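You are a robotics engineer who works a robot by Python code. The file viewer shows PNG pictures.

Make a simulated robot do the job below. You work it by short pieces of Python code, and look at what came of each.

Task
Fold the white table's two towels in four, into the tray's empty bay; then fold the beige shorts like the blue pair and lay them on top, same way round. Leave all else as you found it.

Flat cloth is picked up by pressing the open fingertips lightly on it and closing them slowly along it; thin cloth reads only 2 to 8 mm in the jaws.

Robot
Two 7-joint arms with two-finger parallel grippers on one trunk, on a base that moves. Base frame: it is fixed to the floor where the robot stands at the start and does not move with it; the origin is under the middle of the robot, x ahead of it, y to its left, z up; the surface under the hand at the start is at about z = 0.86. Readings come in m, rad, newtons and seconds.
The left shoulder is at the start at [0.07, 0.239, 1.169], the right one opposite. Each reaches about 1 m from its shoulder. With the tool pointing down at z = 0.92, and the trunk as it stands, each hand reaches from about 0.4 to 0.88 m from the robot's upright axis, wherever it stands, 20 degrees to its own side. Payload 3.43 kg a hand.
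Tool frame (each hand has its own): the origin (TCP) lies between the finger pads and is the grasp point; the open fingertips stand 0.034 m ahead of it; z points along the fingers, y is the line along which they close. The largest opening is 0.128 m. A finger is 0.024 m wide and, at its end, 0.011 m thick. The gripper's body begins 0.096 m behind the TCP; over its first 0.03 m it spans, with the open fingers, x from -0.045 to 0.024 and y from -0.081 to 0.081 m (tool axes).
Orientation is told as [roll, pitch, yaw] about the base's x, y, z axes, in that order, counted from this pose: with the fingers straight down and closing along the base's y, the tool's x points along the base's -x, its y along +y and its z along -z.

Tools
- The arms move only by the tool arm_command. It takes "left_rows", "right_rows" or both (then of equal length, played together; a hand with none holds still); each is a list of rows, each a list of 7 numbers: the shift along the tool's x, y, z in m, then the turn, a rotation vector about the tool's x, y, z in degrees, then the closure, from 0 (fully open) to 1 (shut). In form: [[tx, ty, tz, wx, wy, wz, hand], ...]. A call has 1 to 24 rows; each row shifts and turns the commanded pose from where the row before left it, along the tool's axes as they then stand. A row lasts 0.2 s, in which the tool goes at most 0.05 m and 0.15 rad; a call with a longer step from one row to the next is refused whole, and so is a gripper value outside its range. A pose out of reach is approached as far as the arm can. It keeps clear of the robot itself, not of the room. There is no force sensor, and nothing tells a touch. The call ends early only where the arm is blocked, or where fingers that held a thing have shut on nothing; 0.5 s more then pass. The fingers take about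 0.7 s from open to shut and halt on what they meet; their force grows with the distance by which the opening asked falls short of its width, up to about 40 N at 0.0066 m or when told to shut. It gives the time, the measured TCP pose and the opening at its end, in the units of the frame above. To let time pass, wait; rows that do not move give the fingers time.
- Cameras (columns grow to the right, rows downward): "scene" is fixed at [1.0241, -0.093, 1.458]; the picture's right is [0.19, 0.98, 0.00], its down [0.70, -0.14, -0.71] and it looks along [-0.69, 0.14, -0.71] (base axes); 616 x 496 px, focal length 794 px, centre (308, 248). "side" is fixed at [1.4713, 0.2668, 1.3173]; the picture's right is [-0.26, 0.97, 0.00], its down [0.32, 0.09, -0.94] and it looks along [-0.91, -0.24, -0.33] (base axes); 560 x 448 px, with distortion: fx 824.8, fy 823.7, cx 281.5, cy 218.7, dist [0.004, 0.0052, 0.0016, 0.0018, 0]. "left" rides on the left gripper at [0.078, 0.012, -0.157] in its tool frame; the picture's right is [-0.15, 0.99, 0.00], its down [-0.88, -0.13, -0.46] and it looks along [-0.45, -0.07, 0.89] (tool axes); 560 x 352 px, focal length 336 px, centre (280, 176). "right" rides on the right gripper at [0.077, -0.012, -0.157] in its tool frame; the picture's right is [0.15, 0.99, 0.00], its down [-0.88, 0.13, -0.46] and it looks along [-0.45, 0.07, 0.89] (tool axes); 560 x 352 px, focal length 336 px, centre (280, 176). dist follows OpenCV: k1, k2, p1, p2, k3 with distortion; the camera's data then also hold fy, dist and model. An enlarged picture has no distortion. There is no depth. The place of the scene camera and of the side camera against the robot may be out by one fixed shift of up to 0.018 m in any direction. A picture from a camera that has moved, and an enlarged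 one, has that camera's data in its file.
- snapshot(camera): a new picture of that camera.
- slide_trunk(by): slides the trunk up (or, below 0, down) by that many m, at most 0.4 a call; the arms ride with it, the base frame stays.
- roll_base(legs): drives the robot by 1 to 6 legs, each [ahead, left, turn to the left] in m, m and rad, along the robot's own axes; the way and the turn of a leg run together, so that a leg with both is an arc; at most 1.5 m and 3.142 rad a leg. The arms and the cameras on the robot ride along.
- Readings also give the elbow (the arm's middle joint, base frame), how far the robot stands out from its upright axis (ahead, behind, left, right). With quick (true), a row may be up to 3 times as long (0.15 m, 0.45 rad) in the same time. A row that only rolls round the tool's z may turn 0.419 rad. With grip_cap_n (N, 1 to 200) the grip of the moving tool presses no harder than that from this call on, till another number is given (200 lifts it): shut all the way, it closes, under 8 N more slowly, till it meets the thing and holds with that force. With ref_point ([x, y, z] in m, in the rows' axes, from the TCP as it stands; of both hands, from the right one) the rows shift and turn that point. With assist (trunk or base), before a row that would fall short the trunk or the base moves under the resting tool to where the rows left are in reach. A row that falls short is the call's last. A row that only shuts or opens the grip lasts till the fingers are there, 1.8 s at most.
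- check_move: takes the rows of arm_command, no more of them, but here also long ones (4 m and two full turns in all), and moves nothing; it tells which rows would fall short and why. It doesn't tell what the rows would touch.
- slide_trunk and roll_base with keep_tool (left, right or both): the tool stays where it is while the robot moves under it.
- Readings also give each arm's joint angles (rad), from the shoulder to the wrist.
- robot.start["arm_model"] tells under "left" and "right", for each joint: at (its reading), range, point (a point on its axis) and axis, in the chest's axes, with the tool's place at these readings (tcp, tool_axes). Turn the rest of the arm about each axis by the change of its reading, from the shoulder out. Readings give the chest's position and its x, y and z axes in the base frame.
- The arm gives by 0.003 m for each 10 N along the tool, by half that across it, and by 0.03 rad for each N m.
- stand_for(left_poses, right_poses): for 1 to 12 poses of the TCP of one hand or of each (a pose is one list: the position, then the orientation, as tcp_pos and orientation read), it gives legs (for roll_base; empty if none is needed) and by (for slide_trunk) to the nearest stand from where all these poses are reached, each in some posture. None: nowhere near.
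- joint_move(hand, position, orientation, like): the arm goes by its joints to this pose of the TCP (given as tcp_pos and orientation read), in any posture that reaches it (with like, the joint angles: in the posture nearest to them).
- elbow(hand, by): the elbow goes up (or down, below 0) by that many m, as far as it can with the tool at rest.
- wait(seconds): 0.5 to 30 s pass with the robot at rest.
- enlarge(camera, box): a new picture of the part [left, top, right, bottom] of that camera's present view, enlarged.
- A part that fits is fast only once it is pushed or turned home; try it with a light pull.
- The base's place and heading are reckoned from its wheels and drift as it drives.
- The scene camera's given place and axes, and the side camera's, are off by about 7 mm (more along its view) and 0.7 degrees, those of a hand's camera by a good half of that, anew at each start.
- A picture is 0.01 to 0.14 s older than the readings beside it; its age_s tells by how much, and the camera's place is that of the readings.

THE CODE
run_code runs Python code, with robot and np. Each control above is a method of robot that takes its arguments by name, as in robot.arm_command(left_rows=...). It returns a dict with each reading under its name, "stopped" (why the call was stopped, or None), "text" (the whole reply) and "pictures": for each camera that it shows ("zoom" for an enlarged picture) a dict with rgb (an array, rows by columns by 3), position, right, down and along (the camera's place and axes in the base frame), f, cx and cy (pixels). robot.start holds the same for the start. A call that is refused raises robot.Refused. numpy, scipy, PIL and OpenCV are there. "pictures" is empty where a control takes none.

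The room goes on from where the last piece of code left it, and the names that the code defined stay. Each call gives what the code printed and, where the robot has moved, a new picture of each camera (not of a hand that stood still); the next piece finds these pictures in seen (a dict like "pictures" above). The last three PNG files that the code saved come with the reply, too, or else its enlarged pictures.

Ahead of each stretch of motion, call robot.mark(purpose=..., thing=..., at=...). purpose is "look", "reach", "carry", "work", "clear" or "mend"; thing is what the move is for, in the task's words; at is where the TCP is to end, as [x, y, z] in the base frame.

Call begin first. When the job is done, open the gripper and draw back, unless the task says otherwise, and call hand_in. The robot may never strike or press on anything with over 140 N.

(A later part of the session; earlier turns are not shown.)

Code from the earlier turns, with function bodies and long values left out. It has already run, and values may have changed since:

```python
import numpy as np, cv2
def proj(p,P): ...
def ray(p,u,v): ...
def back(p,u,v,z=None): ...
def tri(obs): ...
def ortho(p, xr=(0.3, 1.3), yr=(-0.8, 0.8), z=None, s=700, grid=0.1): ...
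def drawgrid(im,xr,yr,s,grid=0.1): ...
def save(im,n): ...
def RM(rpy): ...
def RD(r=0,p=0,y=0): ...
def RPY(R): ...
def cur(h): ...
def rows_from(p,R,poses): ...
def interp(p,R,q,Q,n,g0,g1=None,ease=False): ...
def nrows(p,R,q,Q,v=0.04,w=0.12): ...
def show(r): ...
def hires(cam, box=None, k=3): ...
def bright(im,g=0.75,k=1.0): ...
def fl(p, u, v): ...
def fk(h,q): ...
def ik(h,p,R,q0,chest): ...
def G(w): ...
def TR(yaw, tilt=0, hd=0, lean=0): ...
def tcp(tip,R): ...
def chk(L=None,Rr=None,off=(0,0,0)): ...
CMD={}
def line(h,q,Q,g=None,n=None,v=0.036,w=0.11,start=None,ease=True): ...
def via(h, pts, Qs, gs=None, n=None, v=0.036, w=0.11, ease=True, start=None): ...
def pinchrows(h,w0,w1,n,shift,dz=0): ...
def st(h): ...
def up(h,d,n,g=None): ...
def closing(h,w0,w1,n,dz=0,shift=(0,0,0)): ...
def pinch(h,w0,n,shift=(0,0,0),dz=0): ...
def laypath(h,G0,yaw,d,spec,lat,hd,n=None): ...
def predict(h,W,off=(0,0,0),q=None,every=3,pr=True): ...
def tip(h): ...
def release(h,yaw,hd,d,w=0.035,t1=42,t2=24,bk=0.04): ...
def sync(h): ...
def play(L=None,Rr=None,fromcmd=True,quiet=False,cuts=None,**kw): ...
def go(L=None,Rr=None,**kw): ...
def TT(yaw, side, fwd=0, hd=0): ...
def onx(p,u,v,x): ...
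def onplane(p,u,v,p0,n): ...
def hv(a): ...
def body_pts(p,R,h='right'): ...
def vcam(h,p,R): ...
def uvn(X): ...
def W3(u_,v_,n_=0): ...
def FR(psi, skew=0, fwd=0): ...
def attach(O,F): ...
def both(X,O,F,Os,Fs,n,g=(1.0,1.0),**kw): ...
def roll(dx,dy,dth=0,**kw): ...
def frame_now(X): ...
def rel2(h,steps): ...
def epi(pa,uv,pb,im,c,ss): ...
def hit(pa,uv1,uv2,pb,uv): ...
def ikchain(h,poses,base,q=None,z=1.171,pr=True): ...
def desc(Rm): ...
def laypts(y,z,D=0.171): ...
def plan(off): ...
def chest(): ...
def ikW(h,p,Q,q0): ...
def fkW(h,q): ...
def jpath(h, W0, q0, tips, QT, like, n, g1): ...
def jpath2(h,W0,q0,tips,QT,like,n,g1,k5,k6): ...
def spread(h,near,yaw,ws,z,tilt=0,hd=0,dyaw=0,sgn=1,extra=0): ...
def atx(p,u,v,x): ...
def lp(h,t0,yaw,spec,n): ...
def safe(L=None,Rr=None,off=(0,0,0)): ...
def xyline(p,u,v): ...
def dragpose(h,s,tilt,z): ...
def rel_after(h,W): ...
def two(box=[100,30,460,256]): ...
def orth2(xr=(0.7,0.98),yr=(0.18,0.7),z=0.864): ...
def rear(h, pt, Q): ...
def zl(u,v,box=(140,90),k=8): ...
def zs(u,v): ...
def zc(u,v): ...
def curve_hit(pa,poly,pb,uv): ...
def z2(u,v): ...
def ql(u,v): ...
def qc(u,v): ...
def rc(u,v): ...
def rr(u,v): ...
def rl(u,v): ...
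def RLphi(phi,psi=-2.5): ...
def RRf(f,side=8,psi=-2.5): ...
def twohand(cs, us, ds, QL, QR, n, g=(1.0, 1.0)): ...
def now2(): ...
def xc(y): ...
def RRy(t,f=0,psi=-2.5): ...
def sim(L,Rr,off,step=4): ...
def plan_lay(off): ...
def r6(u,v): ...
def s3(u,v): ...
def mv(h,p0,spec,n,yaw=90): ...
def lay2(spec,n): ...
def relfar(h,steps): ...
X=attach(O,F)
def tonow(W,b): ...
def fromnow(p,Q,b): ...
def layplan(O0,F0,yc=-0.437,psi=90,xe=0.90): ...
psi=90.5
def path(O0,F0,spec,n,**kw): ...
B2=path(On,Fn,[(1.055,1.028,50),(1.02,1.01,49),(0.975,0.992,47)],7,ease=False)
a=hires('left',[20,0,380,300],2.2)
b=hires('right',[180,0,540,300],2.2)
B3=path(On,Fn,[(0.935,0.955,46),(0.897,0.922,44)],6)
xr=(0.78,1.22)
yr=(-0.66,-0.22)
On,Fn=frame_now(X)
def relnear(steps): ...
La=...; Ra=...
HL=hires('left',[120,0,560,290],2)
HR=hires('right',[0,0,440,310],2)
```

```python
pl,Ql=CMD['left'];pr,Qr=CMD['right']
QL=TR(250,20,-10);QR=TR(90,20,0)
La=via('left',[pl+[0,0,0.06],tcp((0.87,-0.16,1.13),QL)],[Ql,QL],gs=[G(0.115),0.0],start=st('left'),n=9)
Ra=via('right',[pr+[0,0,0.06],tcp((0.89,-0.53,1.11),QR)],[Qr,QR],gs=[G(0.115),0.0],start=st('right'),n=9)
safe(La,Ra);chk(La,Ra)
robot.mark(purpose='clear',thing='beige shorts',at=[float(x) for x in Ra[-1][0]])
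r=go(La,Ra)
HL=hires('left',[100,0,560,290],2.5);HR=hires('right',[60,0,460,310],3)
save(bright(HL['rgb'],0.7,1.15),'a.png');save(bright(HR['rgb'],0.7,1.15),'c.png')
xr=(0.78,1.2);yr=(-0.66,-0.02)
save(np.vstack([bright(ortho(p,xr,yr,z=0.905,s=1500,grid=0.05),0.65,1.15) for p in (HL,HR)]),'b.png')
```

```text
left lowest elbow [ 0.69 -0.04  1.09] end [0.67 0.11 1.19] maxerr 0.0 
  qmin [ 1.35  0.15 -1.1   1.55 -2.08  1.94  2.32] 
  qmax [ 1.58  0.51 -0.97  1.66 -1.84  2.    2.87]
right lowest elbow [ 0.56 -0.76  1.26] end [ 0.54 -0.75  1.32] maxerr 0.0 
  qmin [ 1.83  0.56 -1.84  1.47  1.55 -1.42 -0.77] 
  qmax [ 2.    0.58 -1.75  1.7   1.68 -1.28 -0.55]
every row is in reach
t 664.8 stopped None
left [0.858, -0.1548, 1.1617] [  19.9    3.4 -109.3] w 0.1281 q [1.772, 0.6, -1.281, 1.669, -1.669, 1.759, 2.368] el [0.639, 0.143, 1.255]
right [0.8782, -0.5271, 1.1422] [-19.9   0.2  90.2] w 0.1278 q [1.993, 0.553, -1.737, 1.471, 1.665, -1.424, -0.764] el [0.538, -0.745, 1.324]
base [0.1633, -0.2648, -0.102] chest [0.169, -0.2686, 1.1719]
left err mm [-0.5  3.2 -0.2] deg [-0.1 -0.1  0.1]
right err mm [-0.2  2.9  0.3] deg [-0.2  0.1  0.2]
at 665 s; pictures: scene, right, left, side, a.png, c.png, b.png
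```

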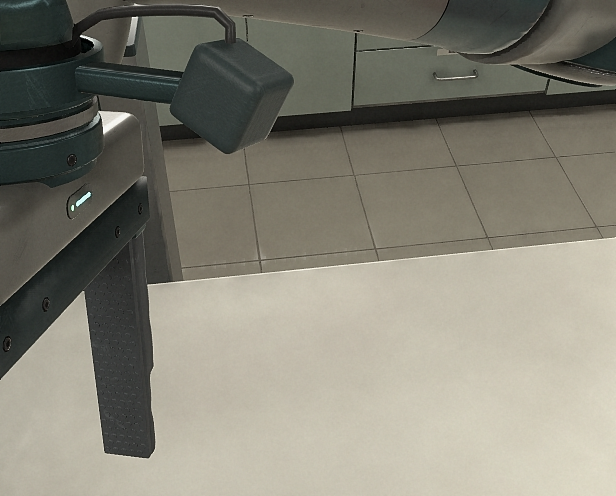

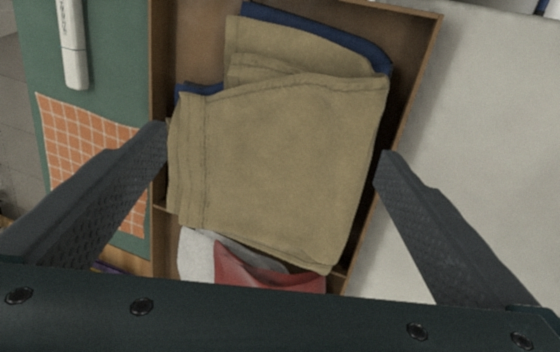

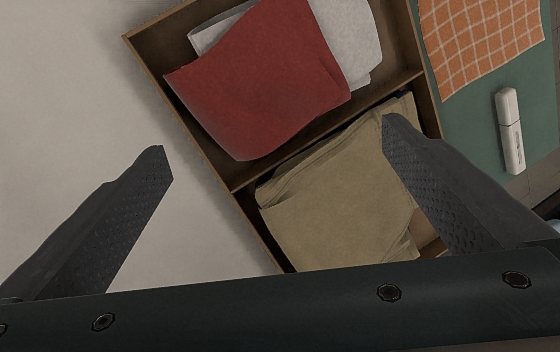

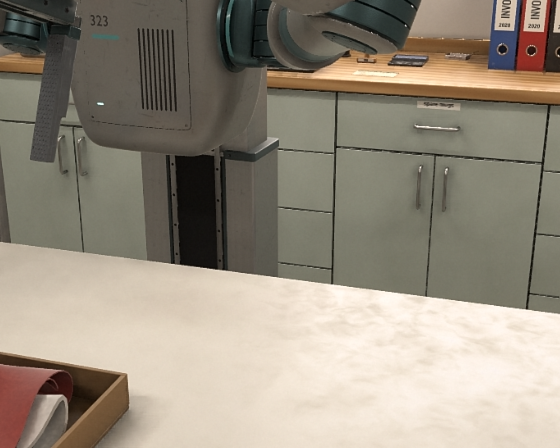

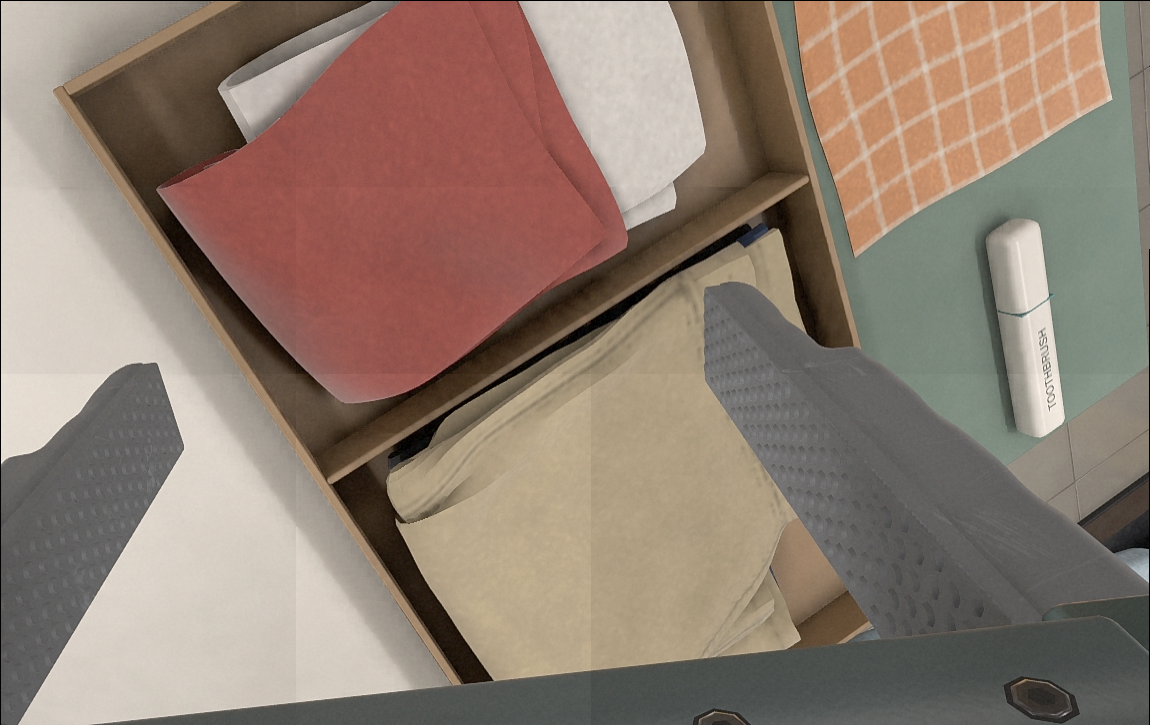

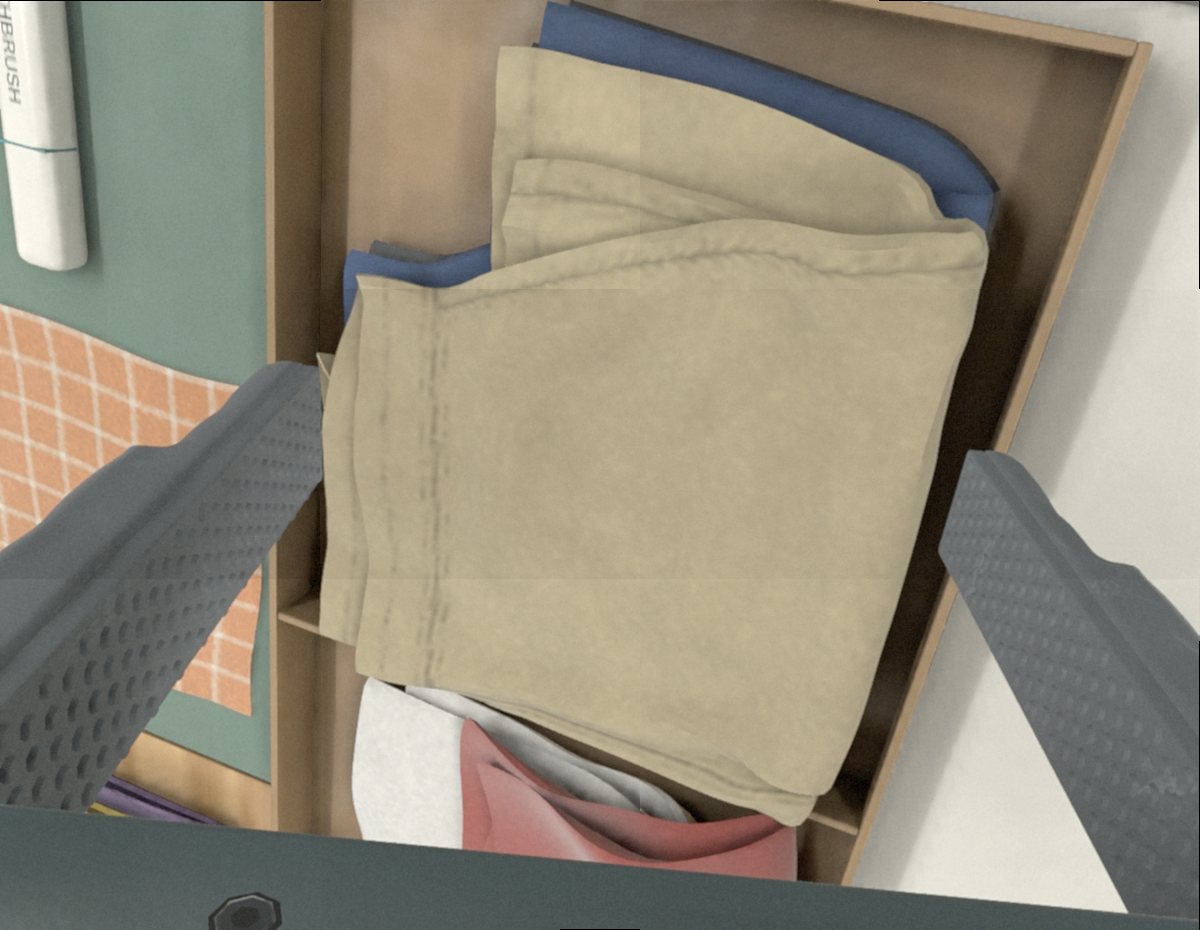

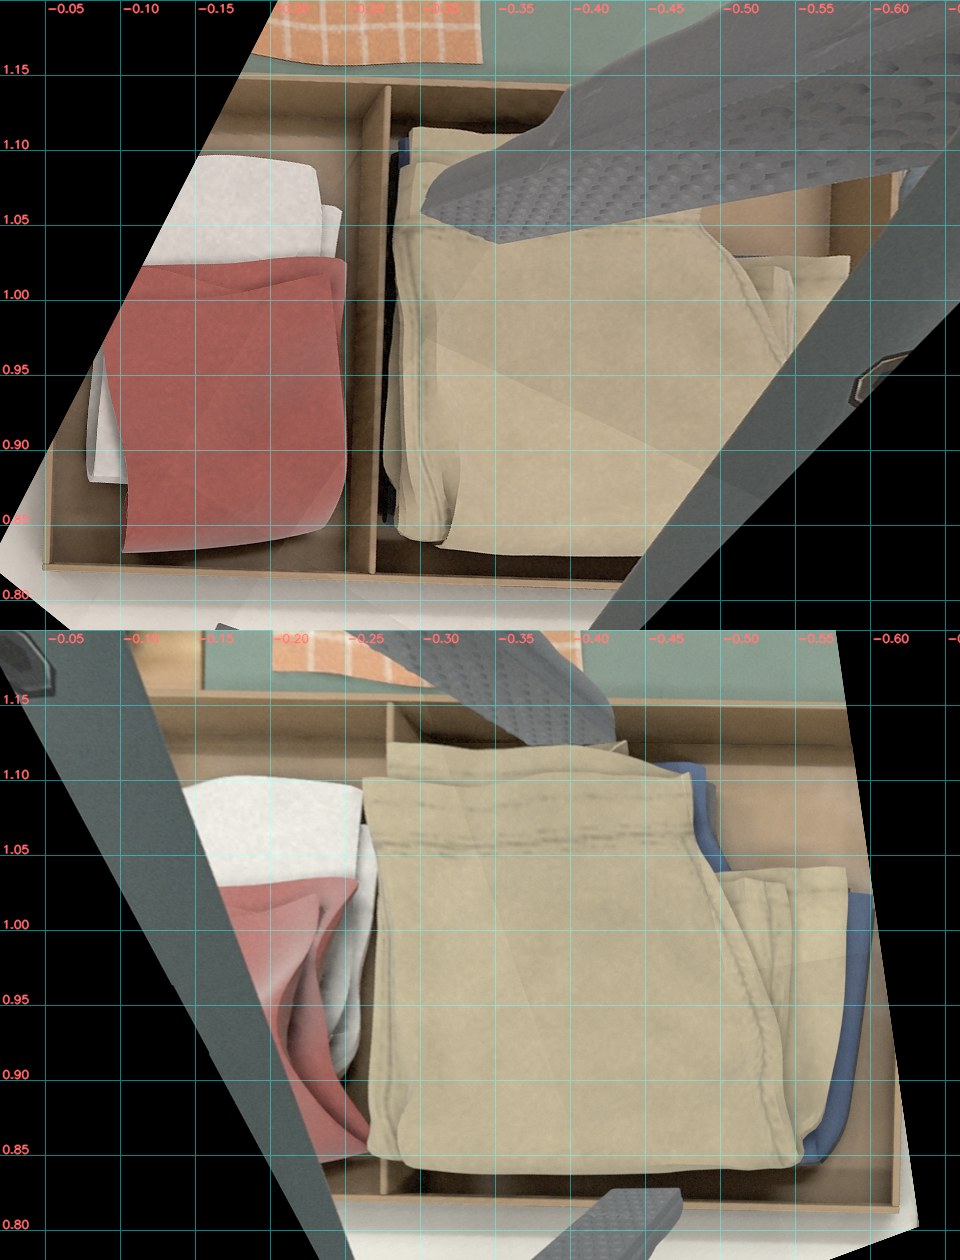

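```python
c=hires('right',[210,5,400,115],7);save(bright(c['rgb'],0.8,1.15),'a.png')
c=hires('left',[360,205,450,270],12);save(bright(c['rgb'],0.7,1.2),'b.png')
c=hires('right',[160,205,360,300],6);save(bright(c['rgb'],0.8,1.15),'c.png')
```

```text
at 665 s; pictures: a.png, b.png, c.png
```

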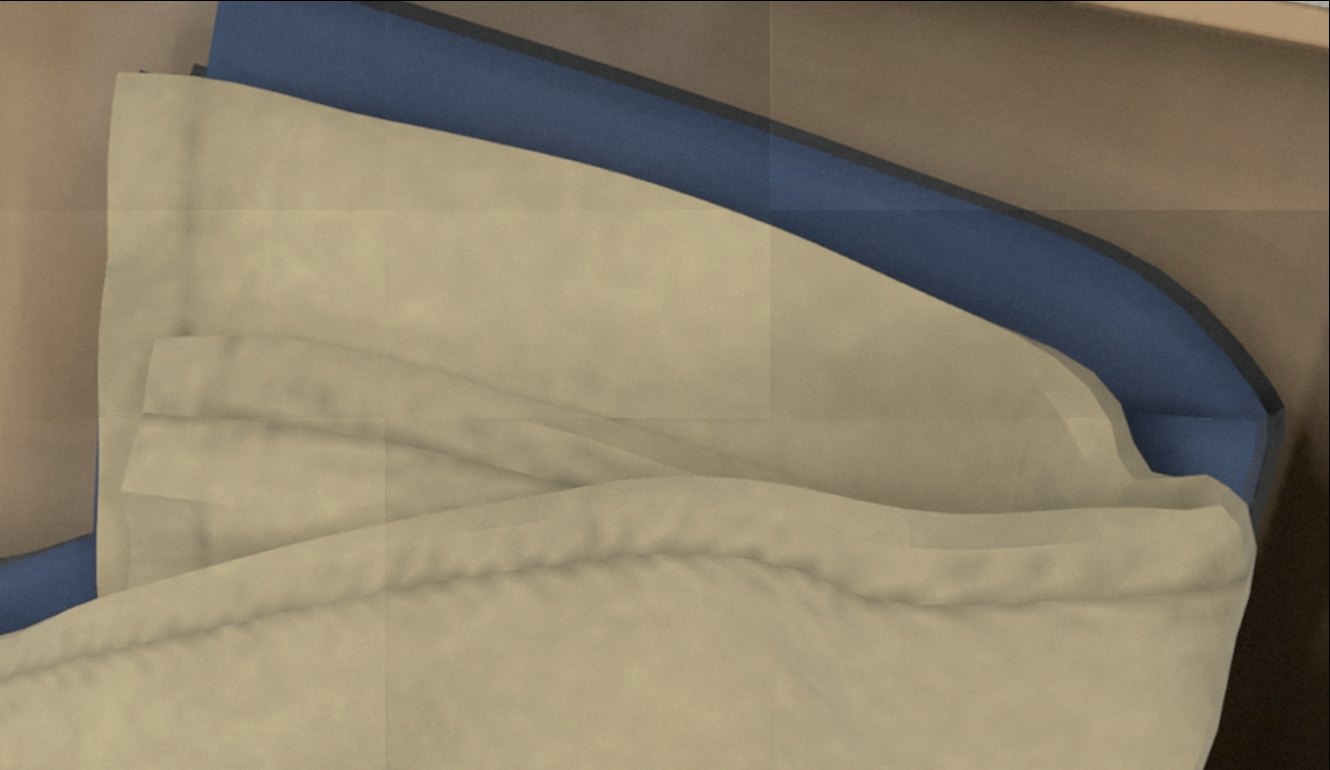

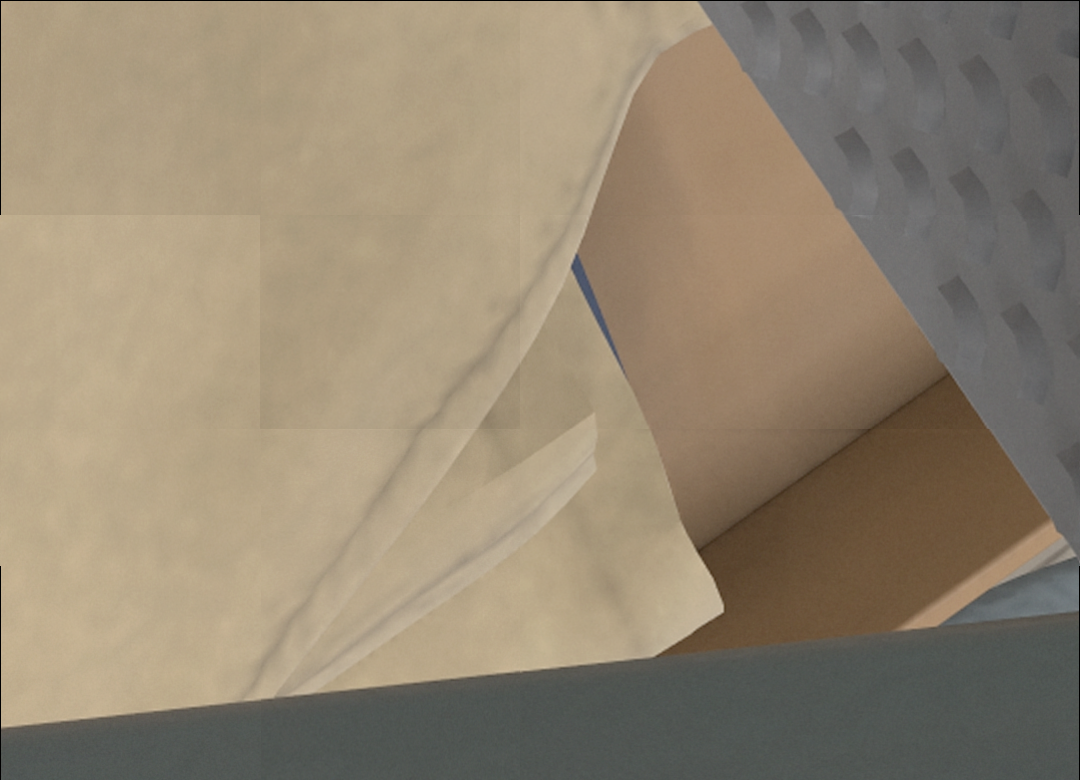

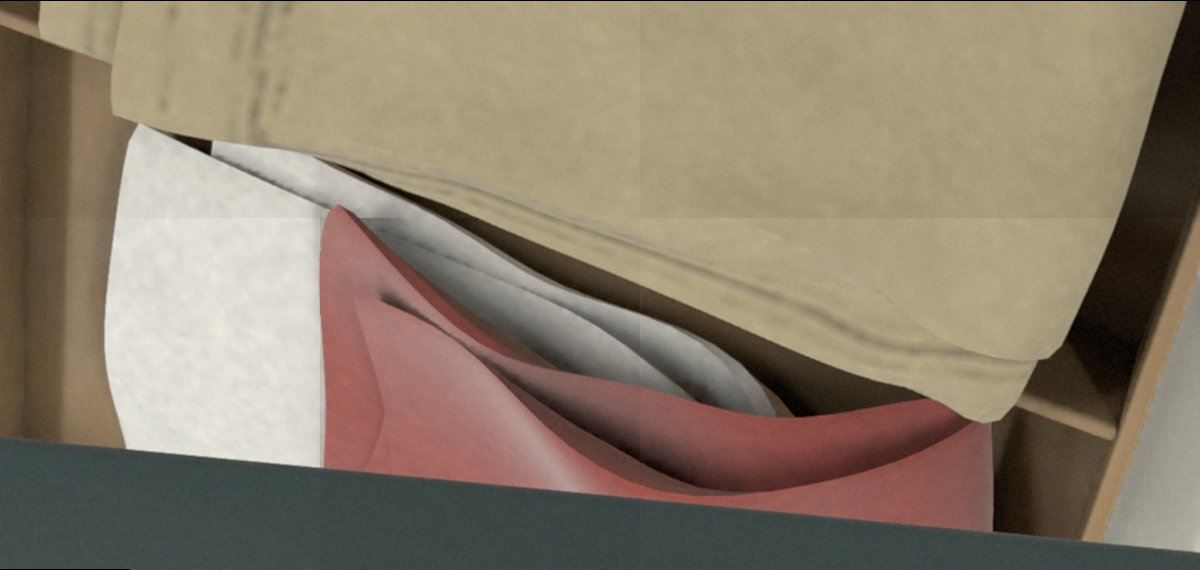

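```python
PL=robot.snapshot(camera='left')['pictures']['left'];PR=robot.snapshot(camera='right')['pictures']['right'];PS=robot.snapshot(camera='side')['pictures']['side']
def zl(u,v): return (100+(u+.5)/2.5-.5,(v+.5)/2.5-.5)
def zr(u,v): return (160+(u+.5)/6-.5,205+(v+.5)/6-.5)
edge=[zl(*p) for p in [(627,245),(560,282),(500,330),(440,378),(400,397),(345,403)]]
for uv in [(340,207),(385,300),(480,360),(600,450),(720,492),(850,468),(985,422)]:
    print(uv,curve_hit(PL,edge,PR,zr(*uv)))
print('beige fold L',tri([(PL,*zl(400,520)),(PR,*zr(1045,357))]))
print('beige waist L',tri([(PL,*zl(778,229)),(PR,*zr(42,37))]))
print('beige waist L front',tri([(PL,*zl(750,254)),(PR,*zr(112,114))]))
c=hires('side',[0,330,150,448],6);save(bright(c['rgb'],0.8,1.15),'a.png')
```

```text
(340, 207) []
(385, 300) [array([ 1.01 , -0.245,  0.916])]
(480, 360) [array([ 0.981, -0.24 ,  0.92 ])]
(600, 450) [array([ 0.941, -0.238,  0.932])]
(720, 492) [array([ 0.909, -0.241,  0.933])]
(850, 468) [array([ 0.882, -0.247,  0.916])]
(985, 422) [array([ 0.855, -0.247,  0.883])]
beige fold L (array([ 0.841153  , -0.30338113,  0.9204198 ]), [0.0033062304625672404, 0.003306230462567339])
beige waist L (array([ 1.11137898, -0.29011349,  0.91634299]), [0.003818942028763717, 0.003818942028763944])
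beige waist L front (array([ 1.08085161, -0.28556756,  0.93016703]), [0.0032611135642678785, 0.0032611135642679734])
at 665 s; pictures: a.png
```

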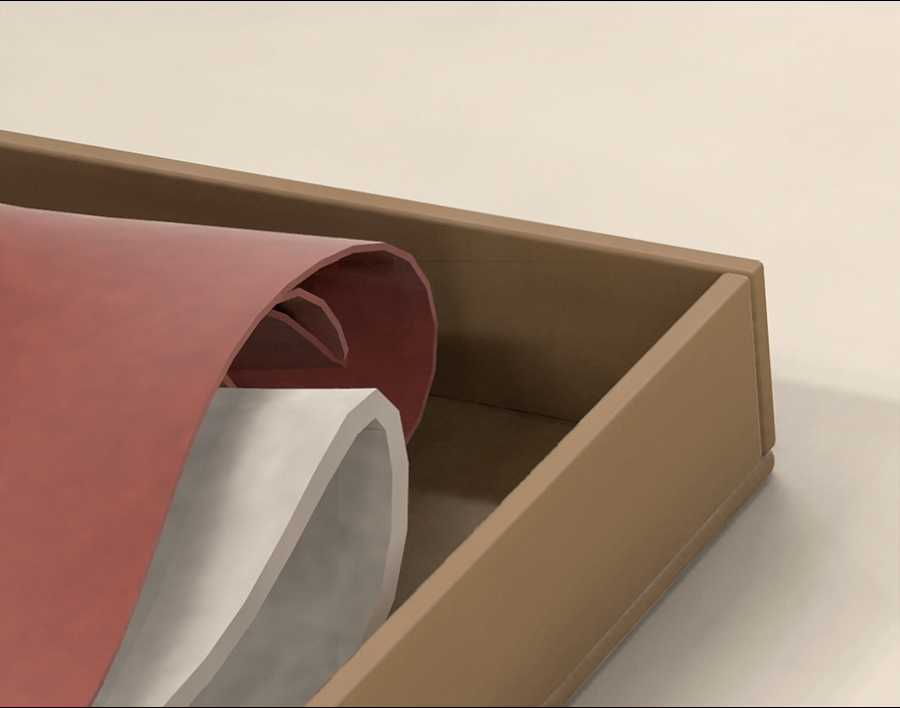

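```python
QL=TR(240,22,-10);QR=TR(90,24,0)
La=via('left',[tcp((0.73,-0.12,1.15),QL)],[QL],start=st('left'),n=6)
Ra=via('right',[tcp((0.75,-0.50,1.14),QR)],[QR],start=st('right'),n=6)
safe(La,Ra);chk(La,Ra)
robot.mark(purpose='clear',thing='beige shorts',at=[float(x) for x in Ra[-1][0]])
r=go(La,Ra)
robot.wait(seconds=2)
HL=hires('left',[200,0,560,290],2.5);HR=hires('right',[0,0,360,310],2.5)
save(np.hstack([bright(HL['rgb'],0.7,1.15),bright(HR['rgb'][:725],0.7,1.15)]),'a.png')
```

```text
left lowest elbow [0.64 0.15 1.25] end [0.6  0.21 1.27] maxerr 0.0 
  qmin [ 1.78  0.62 -1.27  1.73 -1.64  1.78  2.39] 
  qmax [ 1.84  0.77 -1.2   2.12 -1.48  1.84  2.5 ]
right lowest elbow [ 0.53 -0.76  1.32] end [ 0.48 -0.8   1.35] maxerr 0.0 
  qmin [ 2.01  0.59 -1.74  1.55  1.66 -1.46 -0.71] 
  qmax [ 2.14  0.71 -1.7   1.99  1.68 -1.43 -0.4 ]
every row is in reach
t 667.3 stopped None
left [0.7163, -0.1153, 1.1817] [  21.     7.3 -118.5] w 0.1281 q [1.943, 0.805, -1.333, 2.126, -1.454, 1.74, 2.487] el [0.58, 0.219, 1.296]
right [0.7353, -0.4975, 1.1713] [-24.1   0.   90. ] w 0.1278 q [2.143, 0.707, -1.7, 1.993, 1.672, -1.456, -0.387] el [0.476, -0.795, 1.357]
base [0.1633, -0.2648, -0.1] chest [0.1681, -0.268, 1.1723]
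left err mm [-1.2  2.5  0.2] deg [-0.2 -0.1  0.1]
right err mm [-0.9  2.5  0.2] deg [ 0.  -0.1  0. ]
at 669 s; pictures: scene, right, left, side, a.png
```

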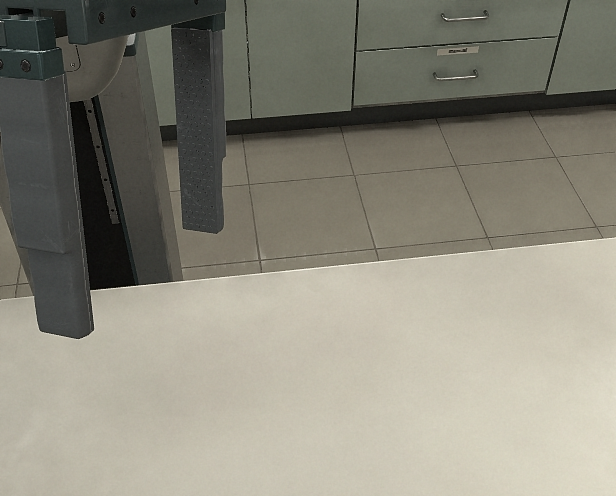

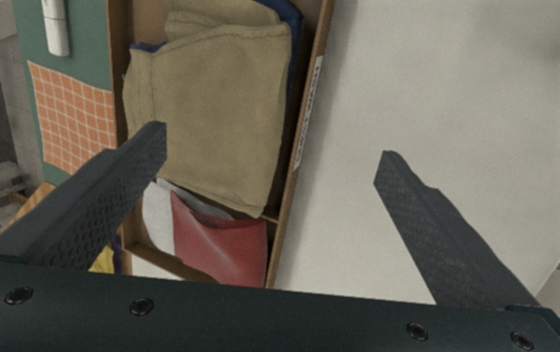

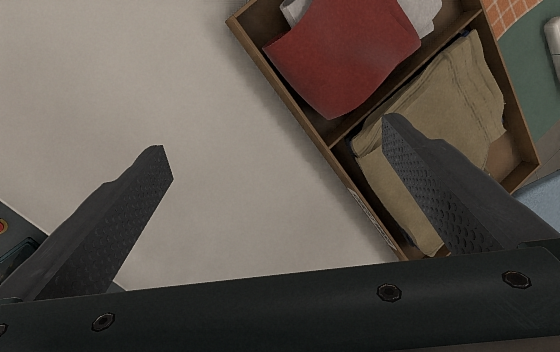

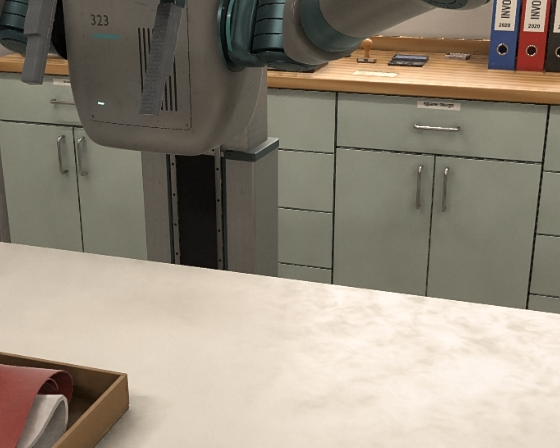

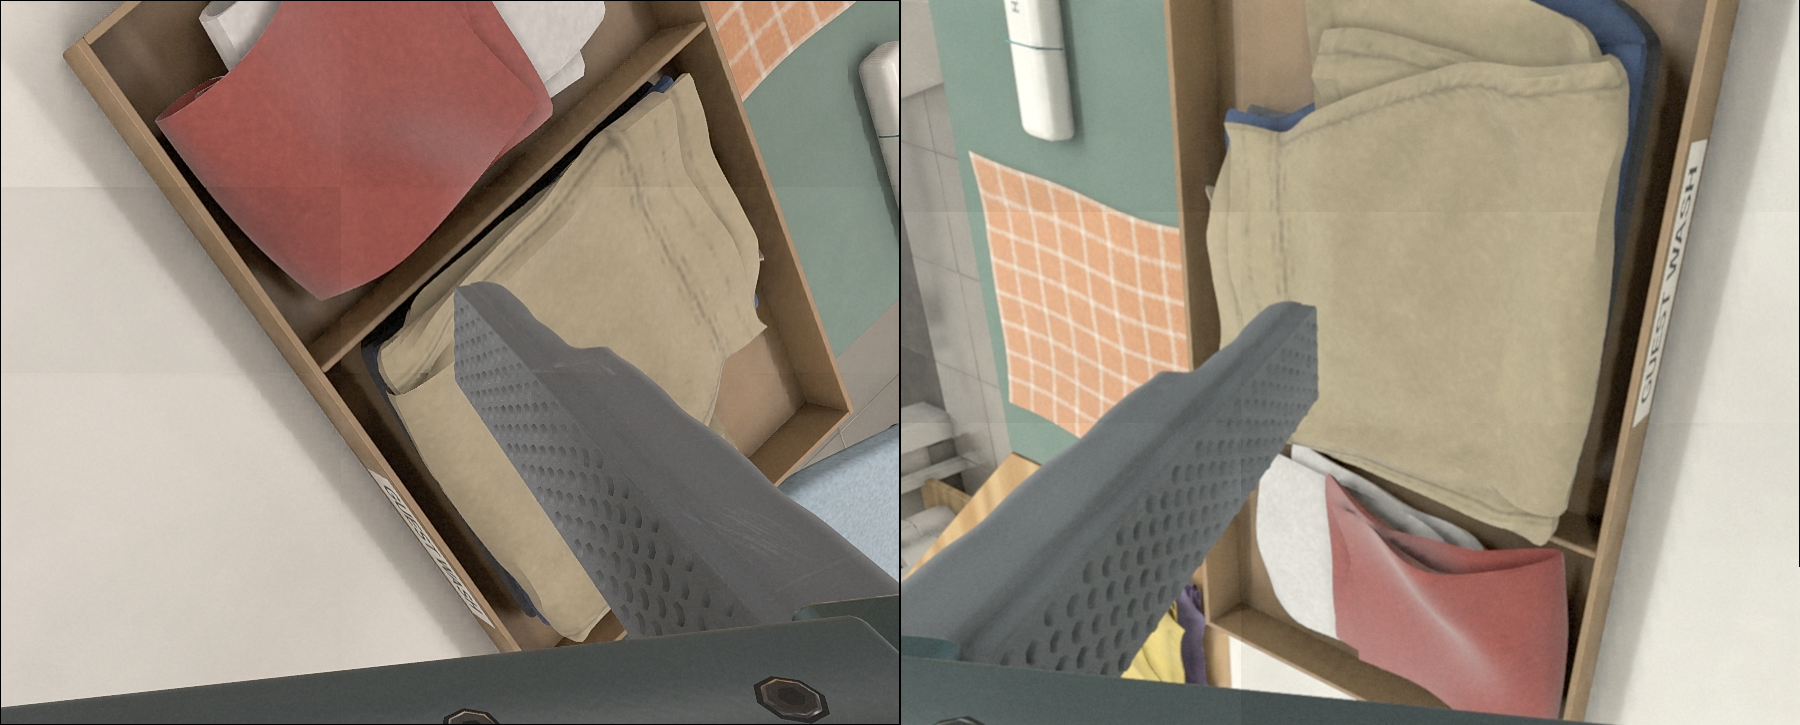

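Request:
hand_in()

```text
Handed in.
```

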